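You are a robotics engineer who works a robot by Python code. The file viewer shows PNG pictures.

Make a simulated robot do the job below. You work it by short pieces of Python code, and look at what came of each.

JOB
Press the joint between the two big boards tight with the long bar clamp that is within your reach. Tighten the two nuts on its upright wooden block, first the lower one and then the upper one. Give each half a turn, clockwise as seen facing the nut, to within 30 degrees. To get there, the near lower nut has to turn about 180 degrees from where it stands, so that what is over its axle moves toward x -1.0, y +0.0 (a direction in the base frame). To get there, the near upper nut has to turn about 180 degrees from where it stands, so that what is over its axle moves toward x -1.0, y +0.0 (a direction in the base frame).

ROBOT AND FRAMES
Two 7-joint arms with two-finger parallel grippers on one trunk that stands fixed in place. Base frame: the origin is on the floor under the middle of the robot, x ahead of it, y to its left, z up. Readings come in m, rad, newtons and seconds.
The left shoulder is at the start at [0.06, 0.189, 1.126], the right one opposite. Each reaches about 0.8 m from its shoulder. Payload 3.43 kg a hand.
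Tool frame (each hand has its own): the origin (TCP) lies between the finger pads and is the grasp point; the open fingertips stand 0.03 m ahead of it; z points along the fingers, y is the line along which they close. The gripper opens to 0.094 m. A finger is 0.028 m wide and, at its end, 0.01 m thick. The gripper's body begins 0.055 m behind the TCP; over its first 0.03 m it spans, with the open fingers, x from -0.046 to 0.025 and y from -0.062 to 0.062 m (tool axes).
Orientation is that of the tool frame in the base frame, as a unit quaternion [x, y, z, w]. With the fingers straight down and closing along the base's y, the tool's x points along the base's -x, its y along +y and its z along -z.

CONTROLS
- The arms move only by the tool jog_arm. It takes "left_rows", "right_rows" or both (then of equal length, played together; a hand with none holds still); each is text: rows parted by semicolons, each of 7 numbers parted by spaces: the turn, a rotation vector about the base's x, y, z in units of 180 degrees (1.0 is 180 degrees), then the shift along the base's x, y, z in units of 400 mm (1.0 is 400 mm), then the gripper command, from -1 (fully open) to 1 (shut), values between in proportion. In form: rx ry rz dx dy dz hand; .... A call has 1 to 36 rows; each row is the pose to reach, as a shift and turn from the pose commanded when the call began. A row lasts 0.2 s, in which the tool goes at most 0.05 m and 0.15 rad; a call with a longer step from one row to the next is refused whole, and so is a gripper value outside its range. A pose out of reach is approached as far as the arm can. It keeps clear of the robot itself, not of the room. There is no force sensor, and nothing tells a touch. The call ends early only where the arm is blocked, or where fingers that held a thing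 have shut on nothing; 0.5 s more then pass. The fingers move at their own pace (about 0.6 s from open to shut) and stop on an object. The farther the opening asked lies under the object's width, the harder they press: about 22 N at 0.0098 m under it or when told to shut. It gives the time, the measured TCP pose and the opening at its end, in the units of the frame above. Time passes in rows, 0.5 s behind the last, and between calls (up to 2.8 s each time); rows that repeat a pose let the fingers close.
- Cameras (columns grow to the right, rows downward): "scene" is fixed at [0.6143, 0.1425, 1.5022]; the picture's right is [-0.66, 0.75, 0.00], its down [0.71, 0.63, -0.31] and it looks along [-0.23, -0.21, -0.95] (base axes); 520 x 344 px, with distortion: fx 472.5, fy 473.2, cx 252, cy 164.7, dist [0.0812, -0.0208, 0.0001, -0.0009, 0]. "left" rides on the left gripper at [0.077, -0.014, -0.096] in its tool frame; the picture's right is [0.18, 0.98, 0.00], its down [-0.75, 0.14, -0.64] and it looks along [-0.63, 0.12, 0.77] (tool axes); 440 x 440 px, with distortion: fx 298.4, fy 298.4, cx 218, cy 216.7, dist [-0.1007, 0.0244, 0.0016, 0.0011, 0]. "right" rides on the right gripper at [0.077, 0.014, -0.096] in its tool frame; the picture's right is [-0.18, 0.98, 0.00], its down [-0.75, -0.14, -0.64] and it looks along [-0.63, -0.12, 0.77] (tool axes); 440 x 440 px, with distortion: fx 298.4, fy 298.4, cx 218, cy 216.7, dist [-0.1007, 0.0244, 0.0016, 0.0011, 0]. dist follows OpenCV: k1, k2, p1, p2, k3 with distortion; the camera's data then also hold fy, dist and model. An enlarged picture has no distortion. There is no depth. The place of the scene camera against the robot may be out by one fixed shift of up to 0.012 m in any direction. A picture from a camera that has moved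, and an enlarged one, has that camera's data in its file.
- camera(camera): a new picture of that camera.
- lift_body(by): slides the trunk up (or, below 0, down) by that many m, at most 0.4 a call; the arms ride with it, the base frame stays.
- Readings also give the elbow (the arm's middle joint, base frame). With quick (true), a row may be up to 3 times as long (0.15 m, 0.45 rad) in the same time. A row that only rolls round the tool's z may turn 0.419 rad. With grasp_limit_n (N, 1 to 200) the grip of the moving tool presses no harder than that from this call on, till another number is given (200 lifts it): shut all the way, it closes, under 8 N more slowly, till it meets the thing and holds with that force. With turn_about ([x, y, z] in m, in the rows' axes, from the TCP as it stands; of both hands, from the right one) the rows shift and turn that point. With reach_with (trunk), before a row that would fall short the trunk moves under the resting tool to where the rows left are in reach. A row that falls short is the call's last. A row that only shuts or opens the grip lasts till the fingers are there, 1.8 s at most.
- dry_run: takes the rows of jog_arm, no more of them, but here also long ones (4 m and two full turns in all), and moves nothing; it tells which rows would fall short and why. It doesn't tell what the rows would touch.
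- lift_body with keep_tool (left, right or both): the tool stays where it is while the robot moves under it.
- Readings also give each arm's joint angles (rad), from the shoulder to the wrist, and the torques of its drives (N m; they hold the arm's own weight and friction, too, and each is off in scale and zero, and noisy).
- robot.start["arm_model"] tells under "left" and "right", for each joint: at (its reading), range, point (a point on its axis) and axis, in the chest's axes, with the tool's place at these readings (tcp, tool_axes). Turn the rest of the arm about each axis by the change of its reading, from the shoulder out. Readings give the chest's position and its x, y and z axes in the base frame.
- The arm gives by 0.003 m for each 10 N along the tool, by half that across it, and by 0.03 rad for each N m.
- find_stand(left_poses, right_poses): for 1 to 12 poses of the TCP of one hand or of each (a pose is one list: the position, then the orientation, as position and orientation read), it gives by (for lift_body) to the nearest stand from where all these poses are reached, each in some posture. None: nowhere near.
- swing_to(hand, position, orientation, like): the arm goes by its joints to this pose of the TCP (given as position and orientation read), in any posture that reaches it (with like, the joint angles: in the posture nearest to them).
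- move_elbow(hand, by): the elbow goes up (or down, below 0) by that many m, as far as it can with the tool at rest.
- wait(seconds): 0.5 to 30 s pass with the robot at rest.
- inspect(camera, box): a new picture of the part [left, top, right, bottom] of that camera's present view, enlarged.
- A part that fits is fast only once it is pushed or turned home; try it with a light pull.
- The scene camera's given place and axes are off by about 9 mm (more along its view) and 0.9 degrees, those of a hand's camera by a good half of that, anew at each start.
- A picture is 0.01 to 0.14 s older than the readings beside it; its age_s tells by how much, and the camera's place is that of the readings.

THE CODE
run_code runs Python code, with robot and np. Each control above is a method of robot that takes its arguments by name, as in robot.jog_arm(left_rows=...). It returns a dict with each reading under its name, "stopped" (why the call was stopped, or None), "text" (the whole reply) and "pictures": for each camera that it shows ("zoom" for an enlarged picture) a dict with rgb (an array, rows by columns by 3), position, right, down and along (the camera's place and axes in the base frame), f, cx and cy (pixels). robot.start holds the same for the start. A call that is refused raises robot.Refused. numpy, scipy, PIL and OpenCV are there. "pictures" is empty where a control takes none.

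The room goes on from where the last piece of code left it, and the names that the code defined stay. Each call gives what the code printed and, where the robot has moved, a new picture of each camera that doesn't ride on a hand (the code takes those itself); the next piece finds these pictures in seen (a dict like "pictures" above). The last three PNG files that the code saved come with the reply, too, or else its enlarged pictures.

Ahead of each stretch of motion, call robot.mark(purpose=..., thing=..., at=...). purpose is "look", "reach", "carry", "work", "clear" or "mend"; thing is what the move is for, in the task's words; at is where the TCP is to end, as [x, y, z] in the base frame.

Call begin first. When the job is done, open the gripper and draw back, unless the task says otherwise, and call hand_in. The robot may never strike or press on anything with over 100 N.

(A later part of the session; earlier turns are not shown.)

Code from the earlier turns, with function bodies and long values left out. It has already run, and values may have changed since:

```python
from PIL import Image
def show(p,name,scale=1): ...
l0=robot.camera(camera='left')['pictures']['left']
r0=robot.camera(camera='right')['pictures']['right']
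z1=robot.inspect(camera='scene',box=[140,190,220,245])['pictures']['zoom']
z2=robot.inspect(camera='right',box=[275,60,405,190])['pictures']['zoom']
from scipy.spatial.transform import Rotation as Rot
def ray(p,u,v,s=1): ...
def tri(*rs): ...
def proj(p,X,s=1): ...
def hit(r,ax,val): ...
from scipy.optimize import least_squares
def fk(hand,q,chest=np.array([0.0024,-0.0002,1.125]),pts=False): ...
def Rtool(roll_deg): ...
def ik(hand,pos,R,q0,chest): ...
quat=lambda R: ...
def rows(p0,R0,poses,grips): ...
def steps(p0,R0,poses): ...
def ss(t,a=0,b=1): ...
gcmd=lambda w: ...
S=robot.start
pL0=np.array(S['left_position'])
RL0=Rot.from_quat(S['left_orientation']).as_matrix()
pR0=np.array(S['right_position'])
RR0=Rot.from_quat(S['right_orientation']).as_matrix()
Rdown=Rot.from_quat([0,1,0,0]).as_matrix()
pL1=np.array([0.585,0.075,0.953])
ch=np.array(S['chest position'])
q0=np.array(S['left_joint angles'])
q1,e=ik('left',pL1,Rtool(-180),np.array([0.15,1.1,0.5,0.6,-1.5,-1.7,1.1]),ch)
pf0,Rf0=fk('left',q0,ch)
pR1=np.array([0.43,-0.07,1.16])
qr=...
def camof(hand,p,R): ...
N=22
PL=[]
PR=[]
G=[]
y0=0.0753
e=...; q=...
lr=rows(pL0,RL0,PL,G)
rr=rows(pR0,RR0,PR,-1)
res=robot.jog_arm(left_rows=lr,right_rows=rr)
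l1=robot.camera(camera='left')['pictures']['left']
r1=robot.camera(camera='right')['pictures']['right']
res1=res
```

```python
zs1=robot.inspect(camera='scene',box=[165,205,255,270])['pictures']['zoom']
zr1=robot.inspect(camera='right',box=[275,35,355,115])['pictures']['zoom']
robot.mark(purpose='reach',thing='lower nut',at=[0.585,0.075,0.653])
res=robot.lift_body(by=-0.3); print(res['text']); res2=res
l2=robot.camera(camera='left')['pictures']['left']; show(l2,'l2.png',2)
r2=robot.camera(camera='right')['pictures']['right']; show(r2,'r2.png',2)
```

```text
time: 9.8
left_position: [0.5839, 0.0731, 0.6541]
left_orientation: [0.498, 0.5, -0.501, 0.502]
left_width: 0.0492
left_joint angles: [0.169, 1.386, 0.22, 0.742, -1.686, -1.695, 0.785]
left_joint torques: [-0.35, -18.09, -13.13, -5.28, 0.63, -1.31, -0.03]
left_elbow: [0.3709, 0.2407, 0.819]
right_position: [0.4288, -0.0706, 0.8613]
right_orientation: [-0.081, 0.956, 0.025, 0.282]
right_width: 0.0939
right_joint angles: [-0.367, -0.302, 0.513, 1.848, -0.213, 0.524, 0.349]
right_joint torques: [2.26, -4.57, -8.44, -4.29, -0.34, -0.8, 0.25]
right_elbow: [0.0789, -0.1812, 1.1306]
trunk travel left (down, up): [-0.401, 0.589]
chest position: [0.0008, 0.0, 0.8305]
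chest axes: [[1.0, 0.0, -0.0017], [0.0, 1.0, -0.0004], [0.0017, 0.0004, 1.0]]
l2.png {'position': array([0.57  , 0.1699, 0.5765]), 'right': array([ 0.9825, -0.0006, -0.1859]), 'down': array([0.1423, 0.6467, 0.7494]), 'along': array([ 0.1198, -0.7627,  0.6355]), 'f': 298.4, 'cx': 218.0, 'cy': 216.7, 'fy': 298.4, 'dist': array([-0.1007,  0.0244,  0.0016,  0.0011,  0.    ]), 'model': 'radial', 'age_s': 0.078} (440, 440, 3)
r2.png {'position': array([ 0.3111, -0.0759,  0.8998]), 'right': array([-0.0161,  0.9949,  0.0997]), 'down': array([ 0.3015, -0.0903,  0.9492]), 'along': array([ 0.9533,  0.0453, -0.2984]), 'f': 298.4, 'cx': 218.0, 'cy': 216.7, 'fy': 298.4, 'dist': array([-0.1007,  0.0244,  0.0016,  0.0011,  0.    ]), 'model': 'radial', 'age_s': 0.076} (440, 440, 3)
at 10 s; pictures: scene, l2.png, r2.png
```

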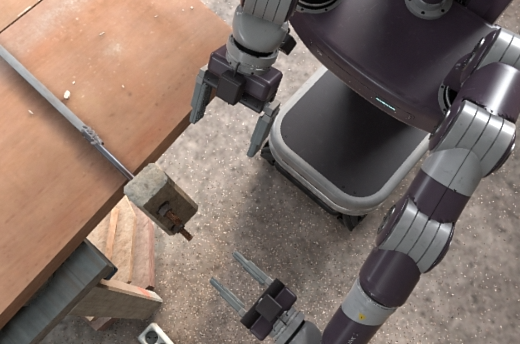

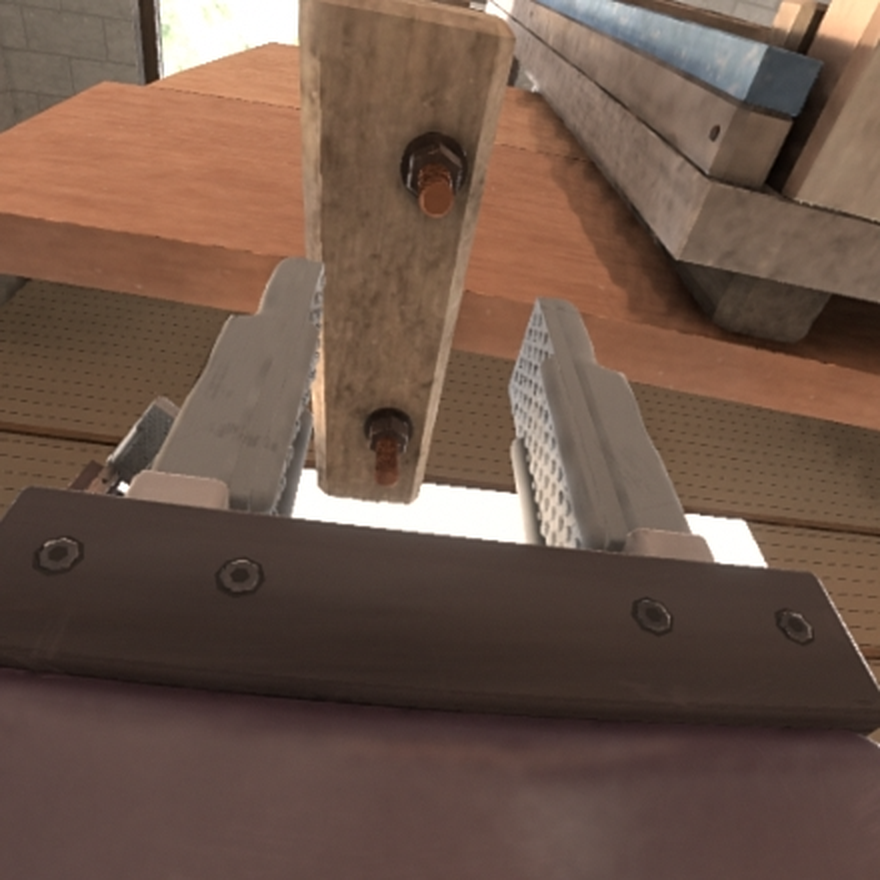

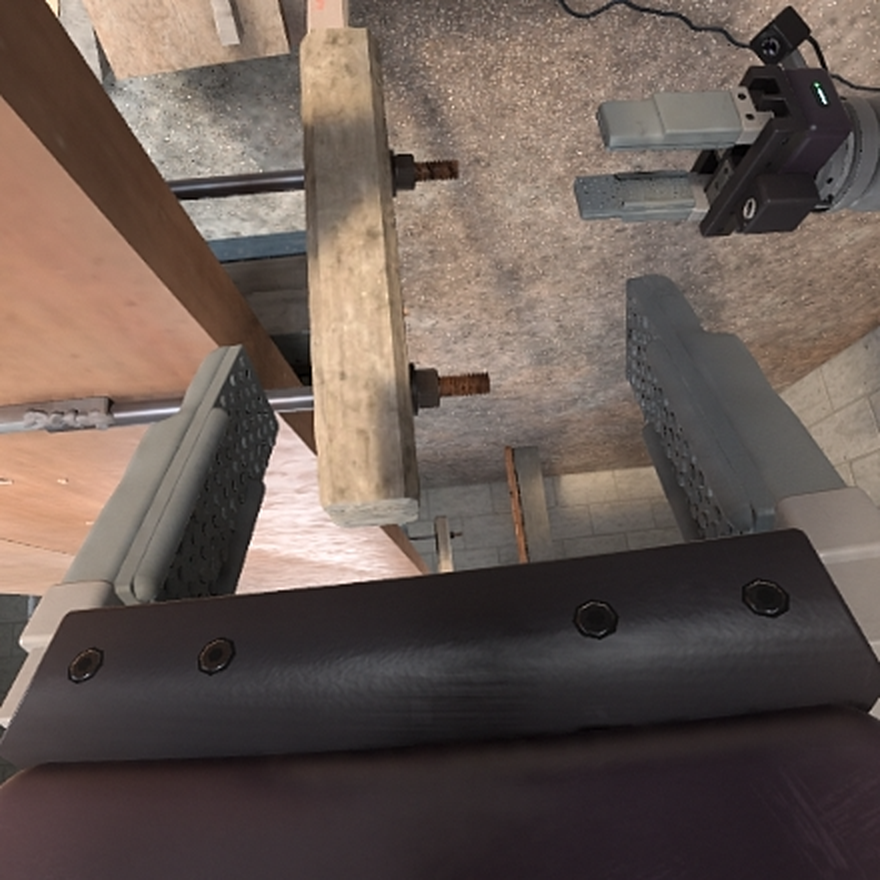

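```python
def zoom(cam,box,name=None,s=2,gamma=0.7):
    p=robot.inspect(camera=cam,box=box)['pictures']['zoom']
    if name:
        a=(255*(p['rgb']/255.)**gamma).astype(np.uint8)
        im=Image.fromarray(a); im.resize((im.width*s,im.height*s),Image.LANCZOS).save(name)
    return p
a2=zoom('right',[180,50,254,124],'a2.png')
b2=zoom('right',[280,40,354,114],'b2.png')
c2=zoom('left',[180,50,254,124],'c2.png')
```

```text
at 10 s; pictures: a2.png, b2.png, c2.png
```

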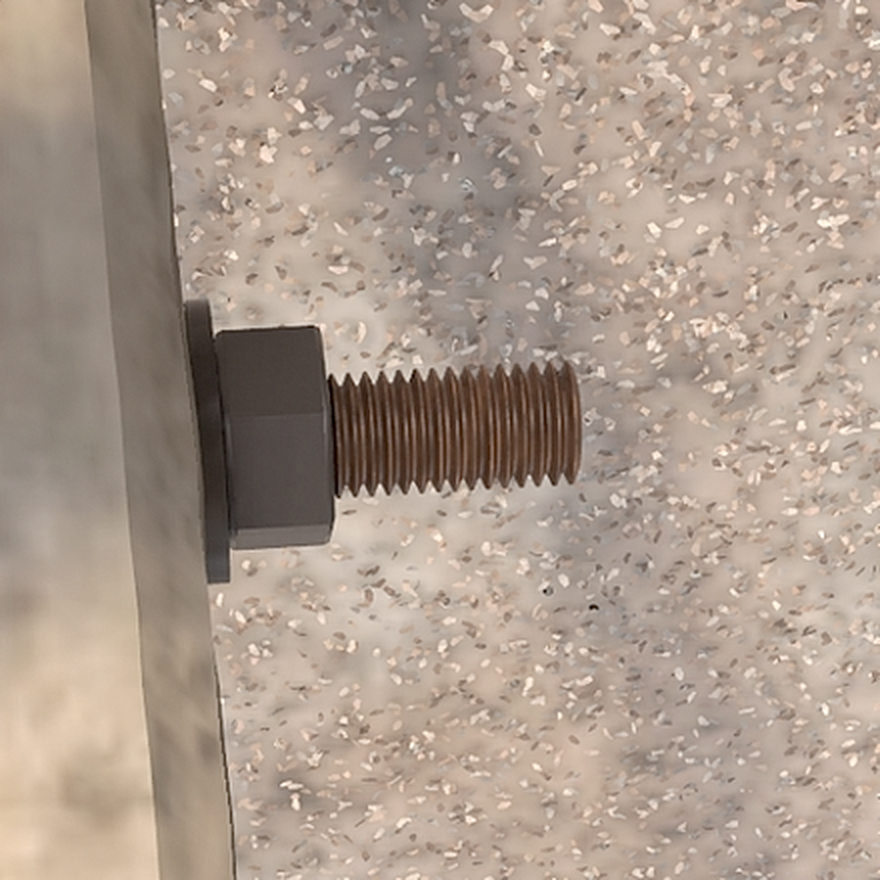

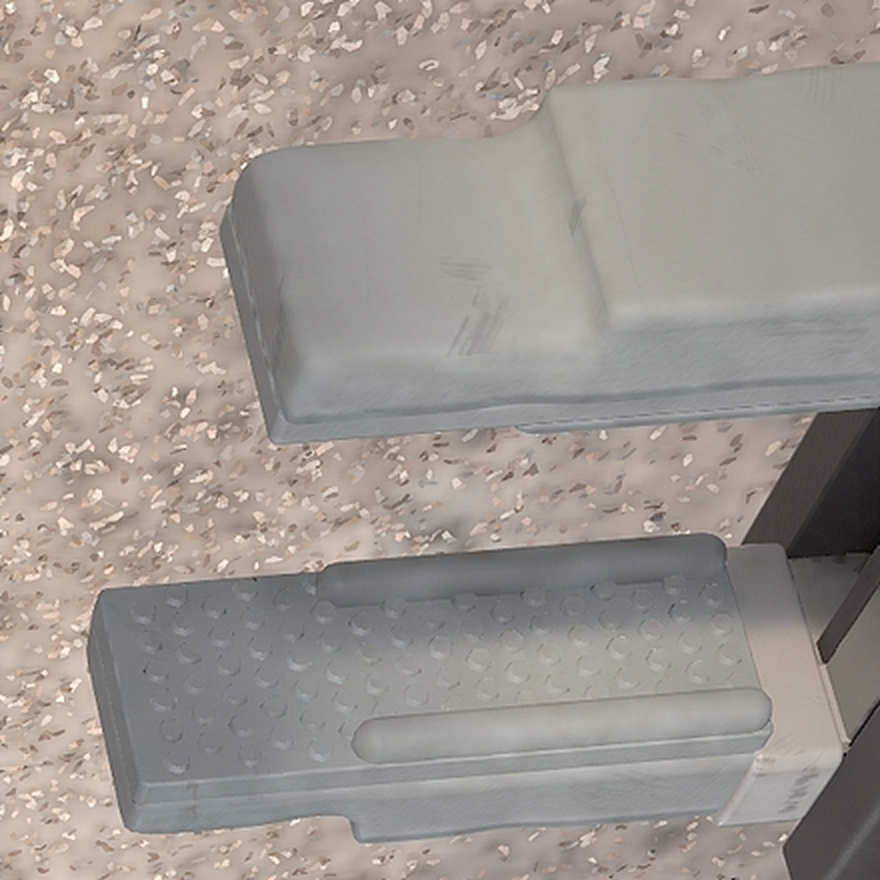

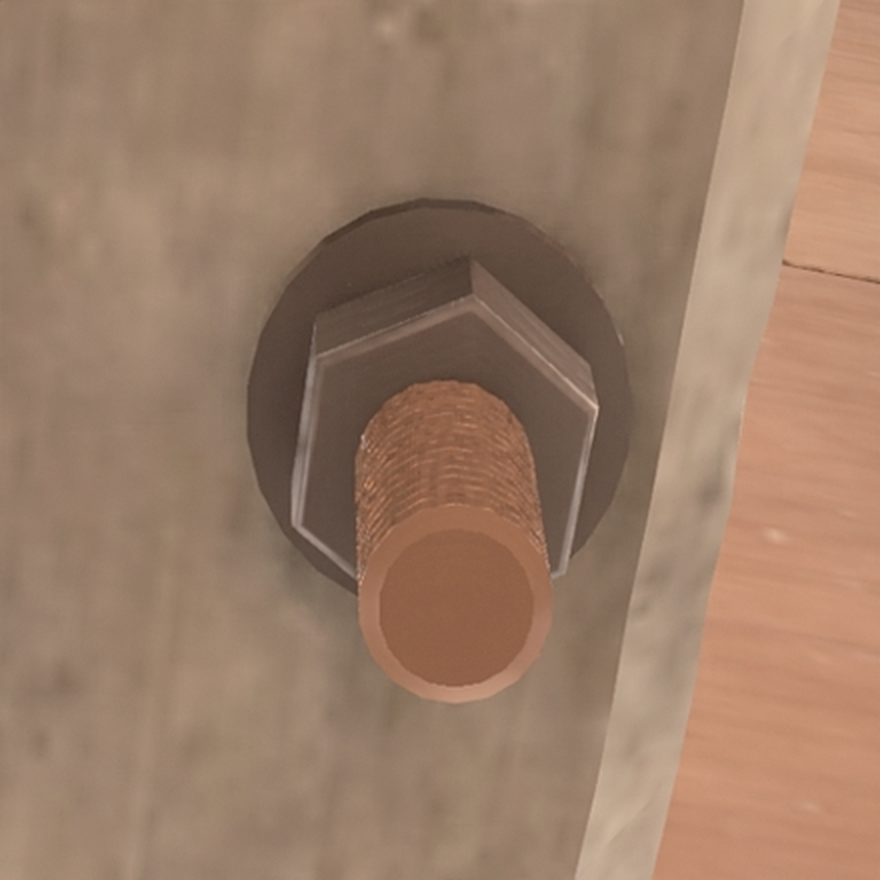

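```python
d2=zoom('right',[190,155,264,229],'d2.png')
e2=zoom('left',[157,185,231,259],'e2.png')
f2=zoom('scene',[190,240,276,297],'f2.png')
```

```text
at 10 s; pictures: d2.png, e2.png, f2.png
```

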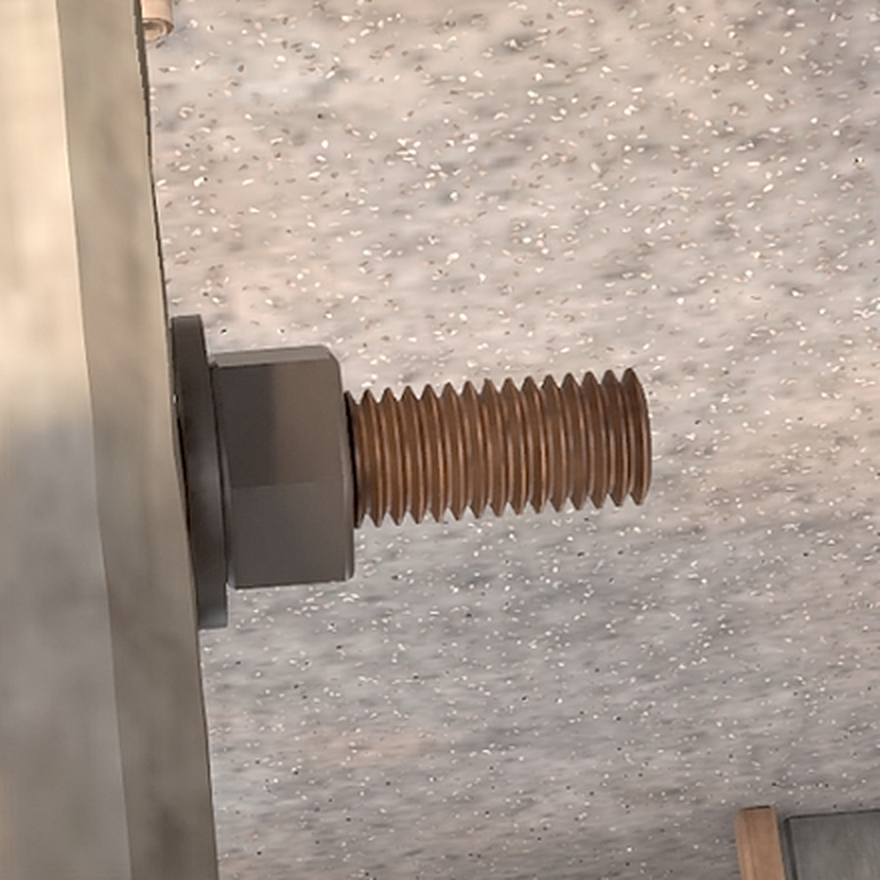

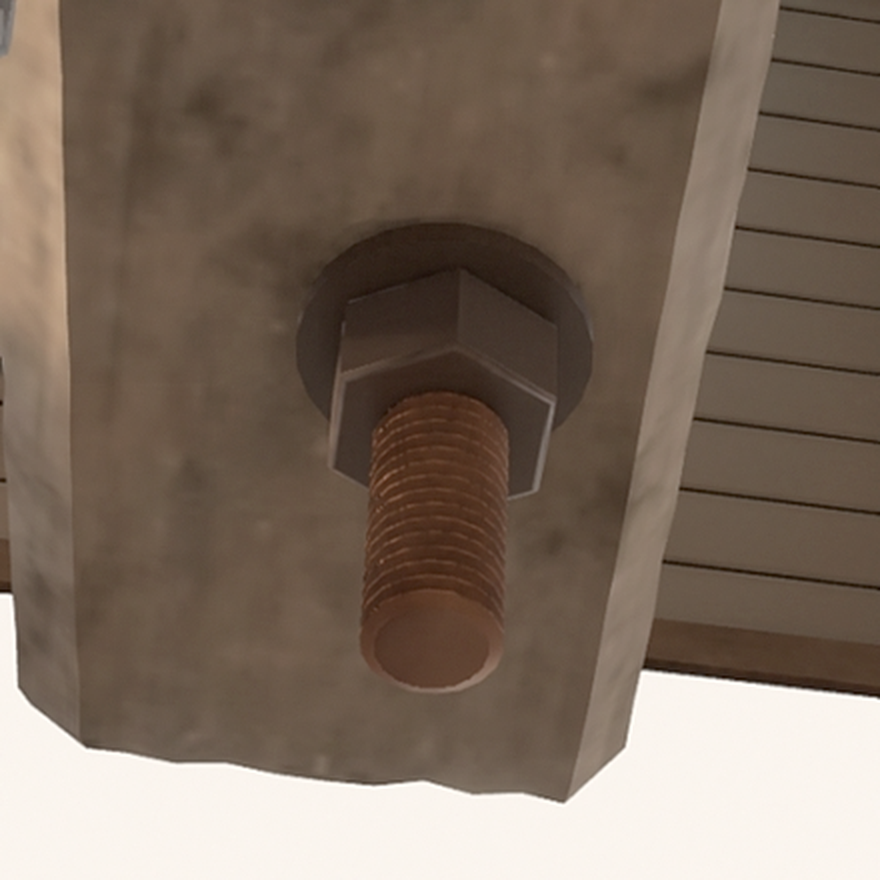

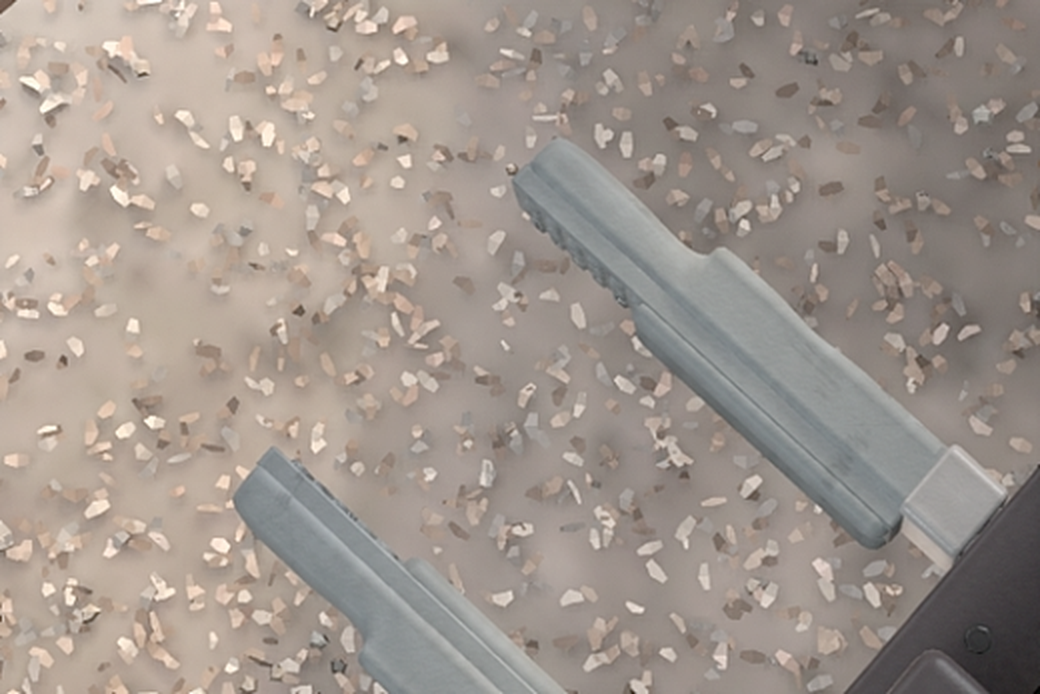

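```python
g2=zoom('left',[130,105,300,275],'g2.png')
Image.fromarray(zs1['rgb']).resize((1040,694),Image.LANCZOS).save('zs1.png')
print(zs1['rgb'].shape)
print('L tip',tri(ray(a2,581,422,2),ray(c2,456,608,2)),tri(ray(a2,581,422,2),ray(c2,456,608,2),ray(z1,655,615,2)))
print('U tip',tri(ray(d2,648,436,2),ray(e2,431,648,2)),tri(ray(d2,648,436,2),ray(e2,431,648,2),ray(z1,508,424,2)))
print('finger far top',tri(ray(b2,137,783,2),ray(f2,274,446,2)))
print('finger near top',tri(ray(b2,273,443,2),ray(f2,513,180,2)))
```

```text
(347, 520, 3)
L tip (array([ 0.5863, -0.035 ,  0.6489]), [np.float64(0.005320364878605903), np.float64(0.005320364878605938)]) (array([ 0.5857, -0.0331,  0.6484]), [np.float64(0.005879004862895465), np.float64(0.005126945935347174), np.float64(0.0021898480674547045)])
U tip (array([ 0.5849, -0.0367,  0.7874]), [np.float64(0.00399989882064034), np.float64(0.003999898820640333)]) (array([ 0.5849, -0.0348,  0.7863]), [np.float64(0.003996468421264781), np.float64(0.004527630696748526), np.float64(0.0022386215450159864)])
finger far top (array([0.6082, 0.0439, 0.6726]), [np.float64(0.0025054203137863757), np.float64(0.002505420313786393)])
finger near top (array([0.5583, 0.0443, 0.6728]), [np.float64(0.002388363922575121), np.float64(0.0023883639225750833)])
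at 10 s; pictures: g2.png, zs1.png
```

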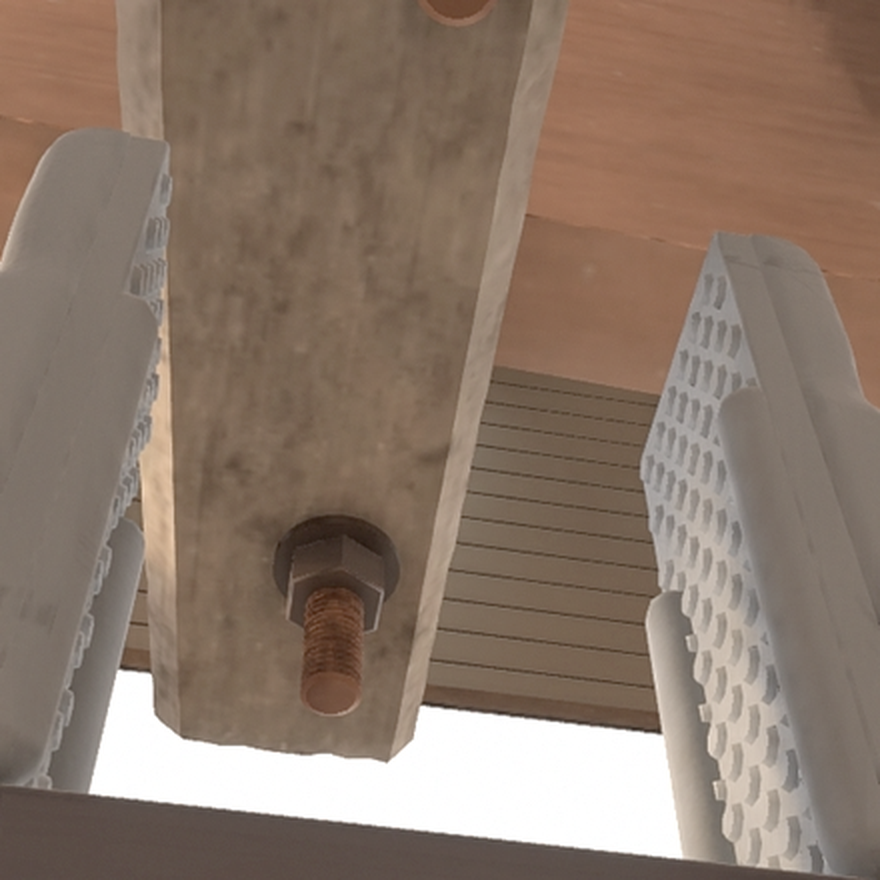

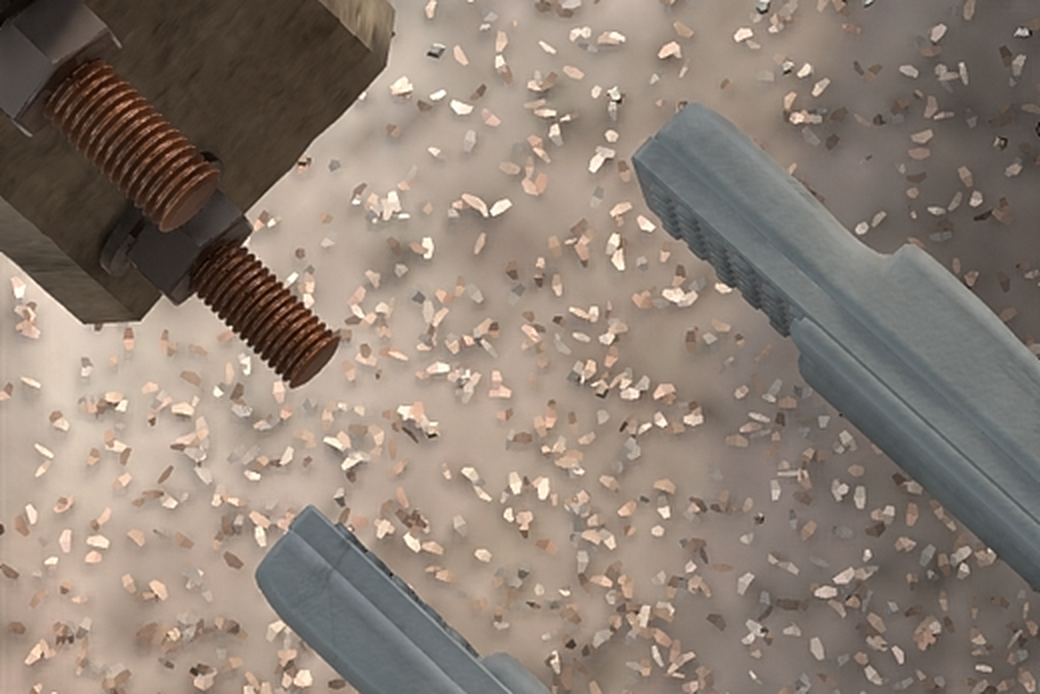

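```python
stops={0:S,1:res1,2:res2}
OBS=[]  # (cam, stop, pic, u, v, feature)
def ob(cam,stop,pic,lst):
    for ft,(u,v) in lst: OBS.append((cam,stop,pic,u,v,ft))
F=lambda sx,sy:('F',sx,sy)
ob('right',2,b2,[(F(-1,1),(137,783)),(F(1,1),(101,590)),(F(-1,-1),(273,443)),(F(1,-1),(220,236))])
ob('scene',2,f2,[(F(-1,1),(274,446)),(F(-1,-1),(513,180))])
ob('left',2,g2,[(F(1,-1),(168,141)),(F(1,1),(716,232)),(F(-1,1),(640,468))])
ob('scene',1,zs1,[(F(-1,-1),(633,159)),(F(-1,1),(310,504))])
# nut corners: index k -> angle 60k from top toward -x ; 'f' front, 'b' back
ob('right',2,a2,[(('T','L'),(581,422)),(('C','L',2,'f'),(319,326)),(('C','L',1,'f'),(324,413)),(('C','L',0,'f'),(331,524)),(('C','L',2,'b'),(217,332)),(('C','L',1,'b'),(225,417)),(('C','L',0,'b'),(232,528))])
ob('left',2,c2,[(('T','L'),(456,608)),(('C','L',3,'f'),(474,293)),(('C','L',2,'f'),(315,355)),(('C','L',1,'f'),(292,527)),(('C','L',4,'f'),(599,404)),(('C','L',5,'f'),(568,576)),(('C','L',3,'b'),(472,257)),(('C','L',2,'b'),(317,318))])
ob('right',2,d2,[(('T','U'),(648,436)),(('C','U',2,'f'),(333,359)),(('C','U',1,'f'),(344,482)),(('C','U',0,'f'),(349,581)),(('C','U',2,'b'),(216,367)),(('C','U',1,'b'),(229,488)),(('C','U',0,'b'),(235,588))])
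ob('left',2,e2,[(('T','U'),(431,648)),(('C','U',3,'f'),(457,343)),(('C','U',2,'f'),(339,373)),(('C','U',1,'f'),(330,468)),(('C','U',4,'f'),(556,398)),(('C','U',5,'f'),(539,492)),(('C','U',3,'b'),(460,268)),(('C','U',2,'b'),(346,300)),(('C','U',4,'b'),(557,323))])
ob('scene',0,z1,[(('T','L'),(655,615)),(('T','U'),(508,424)),(('C','U',0,'f'),(350,267)),(('C','U',1,'f'),(410,222)),(('C','U',5,'f'),(301,331)),(('C','U',0,'b'),(296,212)),(('C','U',1,'b'),(355,170)),(('C','U',5,'b'),(248,279)),(('C','L',5,'f'),(479,535)),(('C','L',5,'b'),(435,493))])
ob('right',0,z2,[(('T','L'),(508,371)),(('T','U'),(783,648))])
def solve(verbose=True):
    spec={'scene':(np.zeros(6),[0.007]*3+[0.012]*3),'left':(np.zeros(6),[0.004]*3+[0.007]*3),'right':(np.zeros(6),[0.004]*3+[0.007]*3),
      'fing':(np.array([0.013,0.0005,0.03,0.0]),[0.002,0.001,0.0003,0.0003]),
      'L':(np.array([0.585,-0.058,0.65,0]),[1,1,1,1]),'U':(np.array([0.585,-0.058,0.787,0]),[1,1,1,1]),
      'geo':(np.array([0.011,0.01,0.025]),[1,1,1]),'ax':(np.zeros(2),[0.02,0.02])}
    for k in stops:
        for h in('left','right'): spec[(h,k)]=(np.zeros(6),[0.0004]*3+[0.002]*3)
    keys=list(spec); x0=np.concatenate([spec[k][0] for k in keys]); sg=np.concatenate([spec[k][1] for k in keys])
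    idx=np.cumsum([0]+[len(spec[k][0]) for k in keys])
    un=lambda x:{k:x[idx[i]:idx[i+1]] for i,k in enumerate(keys)}
    def hp(h,k): return np.array(stops[k][h+'_position']),Rot.from_quat(stops[k][h+'_orientation']).as_matrix()
    def hand(P,h,k):
        p,R=hp(h,k); return p+P[(h,k)][:3],Rot.from_rotvec(P[(h,k)][3:]).as_matrix()@R
    def cam(P,c,k,pic):
        if c=='scene':
            A=Rot.from_rotvec(P[c][3:]).as_matrix()@np.array([pic['right'],pic['down'],pic['along']]).T; o=pic['position']+P[c][:3]
        else:
            p,R=hand(P,c,k); mo,mA=MOUNT[c]
            o=p+R@(mo+P[c][:3]); A=R@Rot.from_rotvec(P[c][3:]).as_matrix()@mA
        d=dict(pic); d.update(position=o,right=A[:,0],down=A[:,1],along=A[:,2]); return d
    def feat(P,ft,k):
        if ft[0]=='F':
            p,R=hand(P,'left',k); g=P['fing']
            return p+R@np.array([ft[1]*g[0]+g[3],ft[2]*(stops[k]['left_width']/2+g[1]),g[2]])
        n=P[ft[1]]; A=Rot.from_rotvec([P['ax'][0],0,P['ax'][1]]).as_matrix(); g=P['geo']
        if ft[0]=='T': return n[:3]+A@np.array([0,g[2],0])
        a=n[3]+ft[2]*np.pi/3
        return n[:3]+A@np.array([-g[0]*np.sin(a),0 if ft[3]=='f' else -g[1],g[0]*np.cos(a)])
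    def f(x):
        P=un(x)
        return np.r_[np.concatenate([(proj(cam(P,c,k,pic),feat(P,ft,k),2)[0]-[u,v])/2.5 for c,k,pic,u,v,ft in OBS]),(x-x0)/sg]
    r=least_squares(f,x0,x_scale=np.minimum(sg,0.01)); P=un(r.x); sd=un(np.sqrt(np.diag(np.linalg.inv(r.jac.T@r.jac))))
    if verbose:
        for k in keys:
            if isinstance(k,str) or k[1]==max(stops): print(k,P[k],sd[k])
        e=r.fun[:2*len(OBS)].reshape(-1,2)*2.5; print('rms px',np.sqrt((e**2).mean()))
        for o,ee in zip(OBS,e):
            if np.abs(ee).max()>5: print(o[0],o[1],o[5],ee)
    return P,(lambda c,k,pic:cam(P,c,k,pic))
MOUNT={}
for h,lst in (('left',[(l0,S),(l1,res1),(l2,res2)]),('right',[(r0,S),(r1,res1),(r2,res2)])):
    os_=[];As=[]
    for pic,st in lst:
        R=Rot.from_quat(st[h+'_orientation']).as_matrix()
        os_.append(R.T@(pic['position']-st[h+'_position'])); As.append(R.T@np.array([pic['right'],pic['down'],pic['along']]).T)
    print(h,np.array(os_))
    MOUNT[h]=(np.mean(os_,0),Rot.from_matrix(np.array(As)).mean().as_matrix())
P,camfix=solve()
```

```text
left [[ 0.0757 -0.0145 -0.0966]
 [ 0.0784 -0.0146 -0.0966]
 [ 0.0771 -0.0135 -0.0972]]
right [[ 0.0766  0.0139 -0.0968]
 [ 0.0762  0.0162 -0.0965]
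 [ 0.0773  0.0147 -0.0958]]
scene [ 0.0025  0.0064  0.0018 -0.01    0.001   0.0044] [0.0014 0.0018 0.0041 0.002  0.0019 0.0038]
left [-0.0044  0.0039  0.0012 -0.0051 -0.0035  0.0064] [0.0008 0.0006 0.001  0.0036 0.0035 0.0025]
right [ 0.0031 -0.0018  0.0043 -0.0051  0.0006  0.0002] [0.0014 0.0012 0.002  0.0032 0.0035 0.0033]
fing [ 0.0133  0.0003  0.03   -0.    ] [0.0001 0.0002 0.0003 0.0003]
L [ 0.5862 -0.0597  0.6491 -0.008 ] [0.0005 0.0007 0.0006 0.0066]
U [ 0.5862 -0.0604  0.7841 -0.0095] [0.0005 0.0006 0.001  0.0082]
geo [0.0107 0.0097 0.0262] [0.0001 0.0001 0.0002]
ax [ 0.0023 -0.0192] [0.0048 0.0045]
('left', 2) [-0.0001 -0.      0.0001 -0.     -0.0005 -0.0002] [0.0004 0.0004 0.0004 0.0019 0.0018 0.0019]
('right', 2) [-0.0001  0.0001 -0.0001  0.0003  0.0006  0.0014] [0.0004 0.0004 0.0004 0.0017 0.0018 0.0018]
rms px 1.9766329586017672
right 2 ('F', -1, 1) [5.5132 0.7795]
at 10 s; pictures: none, as the robot has not moved
```

```python
h2=zoom('scene',[0,35,200,240],'h2.png')
i2=zoom('right',[80,20,240,180],'i2.png')
j2=zoom('scene',[85,130,205,240],'j2.png')
print(h2['rgb'].shape,j2['rgb'].shape)
```

```text
(347, 520, 3) (347, 520, 3)
at 10 s; pictures: h2.png, i2.png, j2.png
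```

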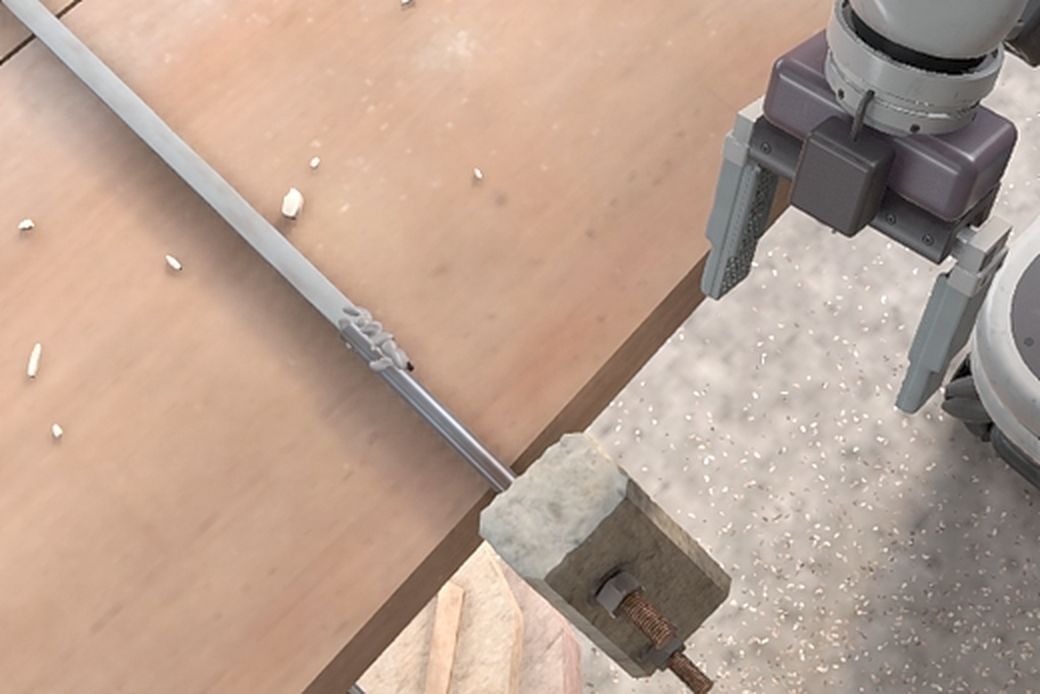

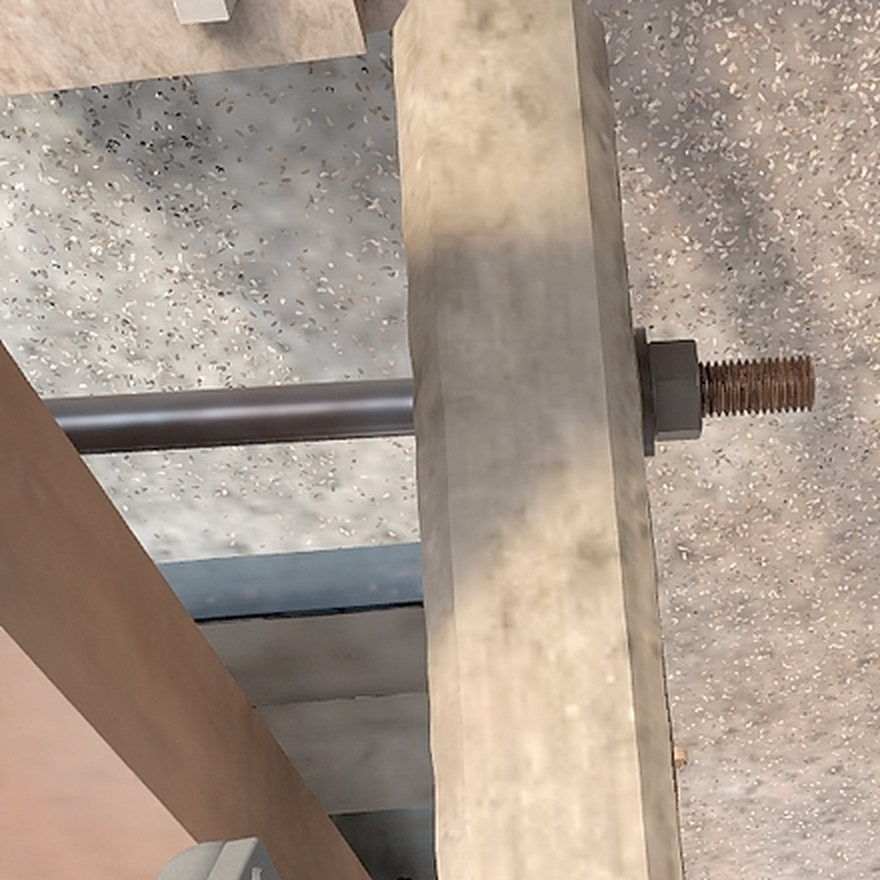

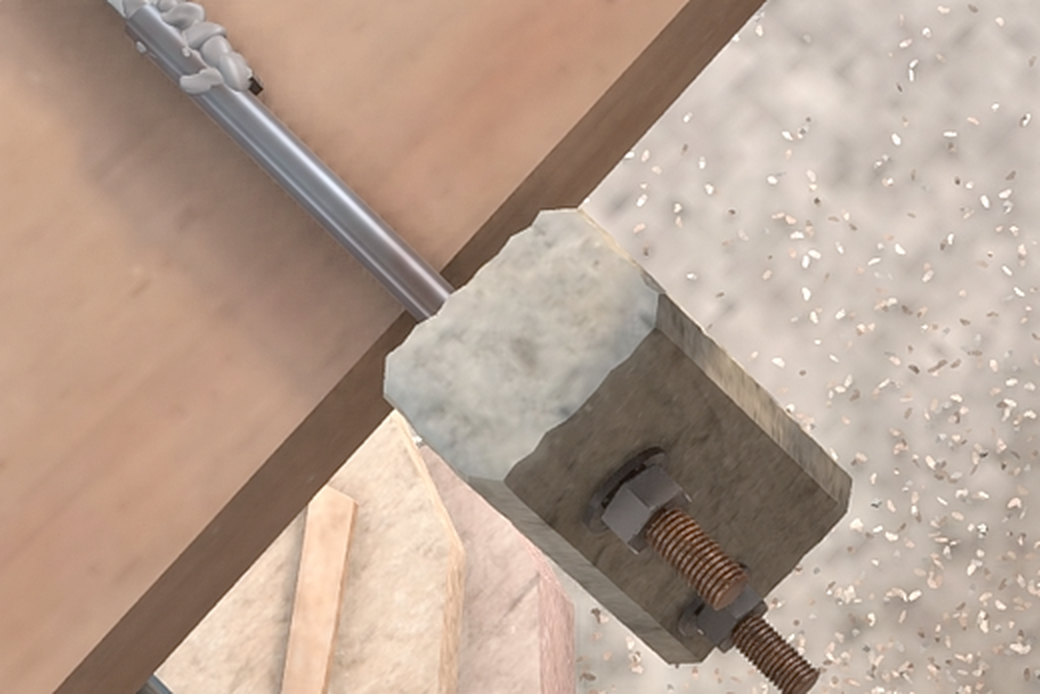

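```python
J=camfix('scene',2,j2);H=camfix('scene',2,h2);I=camfix('right',2,i2)
for uv in [(222,101),(431,300),(731,589)]: print(hit(ray(J,*uv,2),2,0.7841))
for uv in [(20,5),(335,305)]: print('bar',hit(ray(H,*uv,2),2,0.786))
for uv in [(100,424),(410,407),(814,383)]: 
    X=hit(ray(I,*uv,2),2,0.6491);print('low',X)
```

```text
[ 0.5833 -0.2229  0.7841]
[ 0.5845 -0.1436  0.7841]
[ 0.5866 -0.0353  0.7841]
bar [ 0.5735 -0.5189  0.786 ]
bar [ 0.5775 -0.2695  0.786 ]
low [ 0.5831 -0.1894  0.6491]
low [ 0.5849 -0.1228  0.6491]
low [ 0.5867 -0.0331  0.6491]
at 10 s; pictures: none, as the robot has not moved
```

```python
AX=Rot.from_rotvec([0,0,-0.018]).as_matrix(); out=AX@np.array([0,1.,0])
RT=lambda r:AX@Rtool(r)
def cur(res,h='left'): return np.array(res[h+'_position']),Rot.from_quat(res[h+'_orientation']).as_matrix()
gL=P['L'][:3]+out*(0.03-0.0085); print(gL)
p,R=cur(res2)
from scipy.spatial.transform import Slerp
N=7; sl=Slerp([0,1],Rot.from_matrix([R,RT(-180)]))
PL=[(p+(gL-p)*np.array([ss(i/N,0,0.7),ss(i/N),ss(i/N,0,0.7)]),sl(ss(i/N,0,0.7)).as_matrix()) for i in range(1,N+1)]
G=[gcmd(w) for w in (0.05,0.046,0.042,0.038,0.034,0.034,0.034)]
lr=rows(p,R,PL,G)
test=PL+[(gL,RT(-180+20*i)) for i in range(1,9)]+[(gL,RT(-3))]
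print(robot.dry_run(left_rows=rows(p,R,test,0))['text'])
robot.mark(purpose='reach',thing='lower nut',at=gL.tolist())
res3=robot.jog_arm(left_rows=lr); print(res3['text']); stops[3]=res3
a3=zoom('right',[180,50,254,124],'a3.png')
g3=zoom('left',[130,85,300,255],'g3.png')
f3=zoom('scene',[140,200,226,257],'f3.png')
```

```text
[ 0.5866 -0.0382  0.6491]
every row is in reach
time: 11.8
left_position: [0.5878, -0.0368, 0.6485]
left_orientation: [-0.504, -0.496, 0.505, -0.494]
left_width: 0.0343
left_joint angles: [-0.04, 1.396, 0.22, 0.738, -1.557, -1.555, 0.789]
left_joint torques: [0.26, -19.19, -12.77, -5.21, 0.61, -1.38, -0.02]
left_elbow: [0.3695, 0.1754, 0.8173]
right_position: [0.4291, -0.0703, 0.8611]
right_orientation: [-0.081, 0.956, 0.025, 0.282]
right_width: 0.0939
right_joint angles: [-0.368, -0.3, 0.513, 1.847, -0.215, 0.524, 0.353]
right_joint torques: [2.44, -5.0, -8.74, -4.41, -0.25, -0.72, 0.16]
right_elbow: [0.0795, -0.1823, 1.1303]
left joints allow a turn about the tool's z of: [4.014, -2.269]
trunk travel left (down, up): [-0.401, 0.589]
chest position: [0.0009, -0.0003, 0.8304]
chest axes: [[1.0, 0.0, -0.0018], [0.0, 1.0, 0.0], [0.0018, 0.0, 1.0]]
at 12 s; pictures: scene, a3.png, g3.png, f3.png
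```

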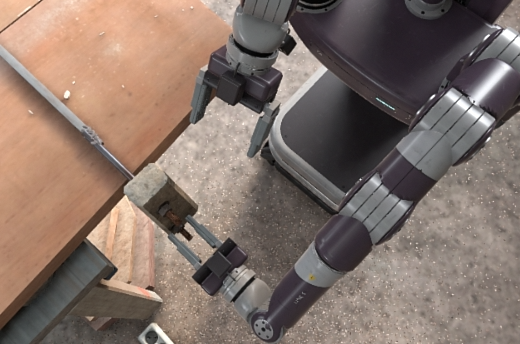

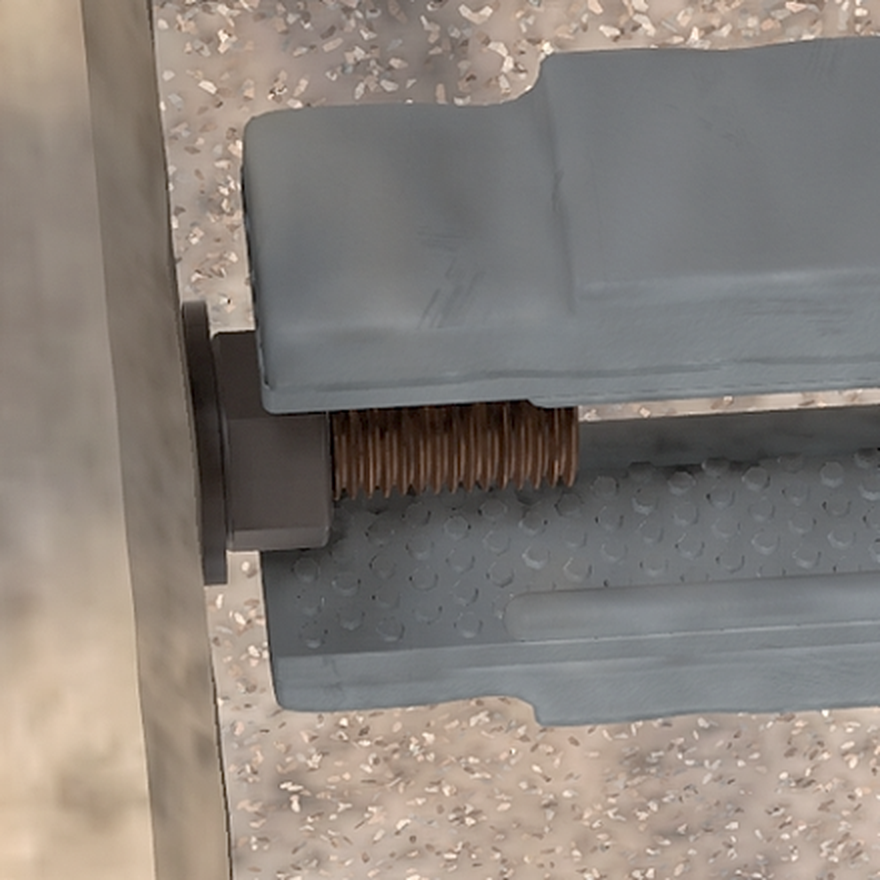

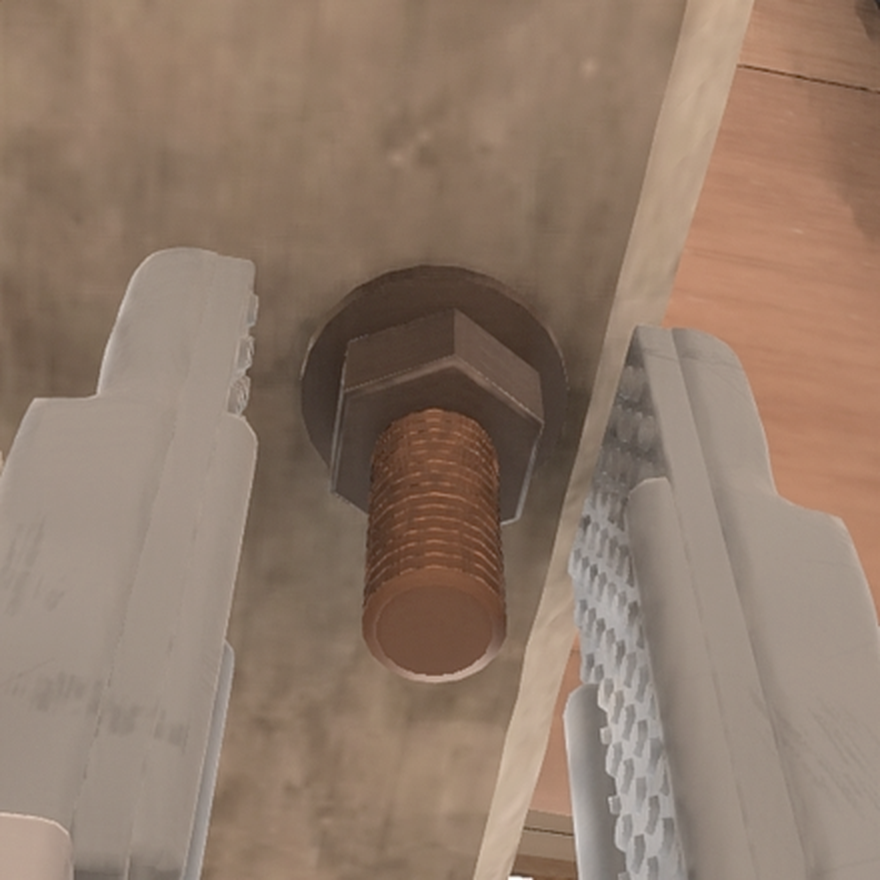

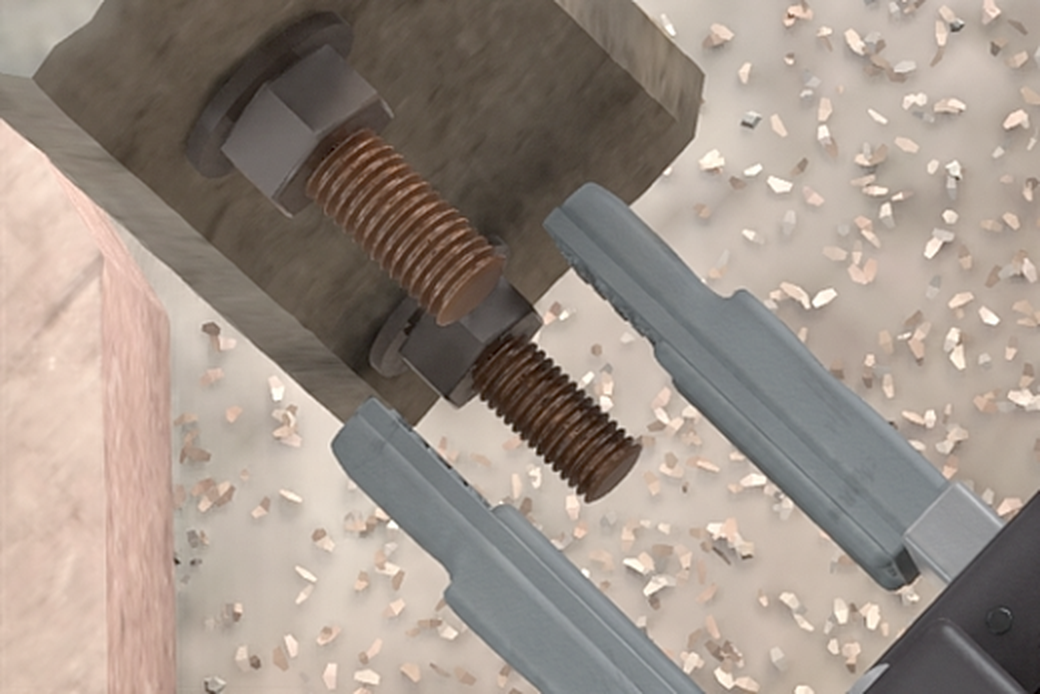

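```python
ob('right',3,a3,[(F(-1,1),(273,655)),(F(-1,-1),(265,413)),(('T','L'),(579,423)),(('C','L',0,'b'),(230,531)),(('C','L',1,'b'),(223,419)),(('C','L',0,'f'),(328,526))])
ob('left',3,g3,[(F(1,-1),(254,261)),(F(1,1),(637,324)),(F(-1,1),(568,565)),(('T','L'),(434,630)),(('C','L',3,'f'),(454,354)),(('C','L',2,'f'),(342,392)),(('C','L',1,'f'),(331,492)),(('C','L',4,'f'),(543,421)),(('C','L',5,'f'),(519,520)),(('C','L',3,'b'),(454,307)),(('C','L',2,'b'),(348,343)),(('C','L',4,'b'),(540,372))])
ob('scene',3,f3,[(F(-1,1),(371,397)),(F(-1,-1),(543,222))])
P,camfix=solve()
p,R=cur(res3); p=p+P[('left',3)][:3]; R=Rot.from_rotvec(P[('left',3)][3:]).as_matrix()@R
print('nut front in tool',R.T@(P['L'][:3]-p), Rot.from_matrix(RT(-180)@R.T).as_rotvec())
```

```text
scene [ 0.0013  0.0081  0.0062 -0.0114 -0.001   0.0086] [0.0013 0.0014 0.0031 0.0016 0.0017 0.0032]
left [-0.0038  0.0032 -0.0003 -0.0097 -0.0016  0.0075] [0.0006 0.0005 0.0008 0.003  0.003  0.0023]
right [ 0.0038 -0.0021  0.003  -0.004  -0.0016 -0.0001] [0.0012 0.0011 0.0015 0.0028 0.0033 0.0028]
fing [ 0.0135  0.0005  0.03   -0.0001] [0.0001 0.0001 0.0003 0.0003]
L [ 0.5875 -0.0605  0.6487 -0.0064] [0.0003 0.0005 0.0005 0.0054]
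U [ 0.5872 -0.061   0.7846 -0.0059] [0.0003 0.0005 0.0007 0.008 ]
geo [0.0108 0.0097 0.0264] [0.0001 0.0001 0.0002]
ax [ 0.0026 -0.0156] [0.0042 0.0038]
('left', 3) [-0.0009  0.0003  0.0001  0.0008  0.0001  0.0001] [0.0003 0.0003 0.0003 0.0019 0.0019 0.0019]
('right', 3) [-0.      0.0002 -0.0001  0.0002  0.0006  0.0005] [0.0004 0.0004 0.0004 0.0017 0.0016 0.0018]
rms px 1.9521547782625994
right 2 ('F', -1, 1) [6.0456 2.0856]
right 2 ('F', 1, -1) [-0.1895 -5.1741]
left 3 ('F', -1, 1) [ 2.4962 -5.3659]
nut front in tool [-0.0002  0.001   0.0239] [-0.0018 -0.0031  0.0009]
at 12 s; pictures: none, as the robot has not moved
```

```python
gL=P['L'][:3]+out*0.0219
robot.mark(purpose='reach',thing='lower nut',at=gL.tolist())
res4=robot.jog_arm(left_rows=rows(p,R,[(gL,RT(-180))]*2,[gcmd(0.026),1])); print(res4['text'])
a4=zoom('right',[180,50,254,124],'a4.png')
g4=zoom('left',[175,130,255,210],'g4.png')
```

```text
time: 12.4
left_position: [0.589, -0.0373, 0.6495]
left_orientation: [0.507, 0.496, -0.502, 0.494]
left_width: 0.0181
left_joint angles: [-0.044, 1.401, 0.213, 0.73, -1.559, -1.548, 0.794]
left_joint torques: [-1.06, -19.29, -13.67, -6.4, 0.78, -1.11, 0.06]
left_elbow: [0.374, 0.1745, 0.8165]
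right_position: [0.4303, -0.0689, 0.8614]
right_orientation: [-0.082, 0.955, 0.025, 0.282]
right_width: 0.0939
right_joint angles: [-0.368, -0.3, 0.513, 1.847, -0.215, 0.524, 0.353]
right_joint torques: [2.22, -4.68, -8.75, -4.62, -0.26, -0.7, 0.17]
right_elbow: [0.0795, -0.1823, 1.1303]
left joints allow a turn about the tool's z of: [4.014, -2.094]
trunk travel left (down, up): [-0.401, 0.589]
chest position: [0.0007, 0.0, 0.8304]
chest axes: [[1.0, 0.0002, -0.0016], [-0.0002, 1.0, -0.0004], [0.0016, 0.0004, 1.0]]
at 12 s; pictures: scene, a4.png, g4.png
```

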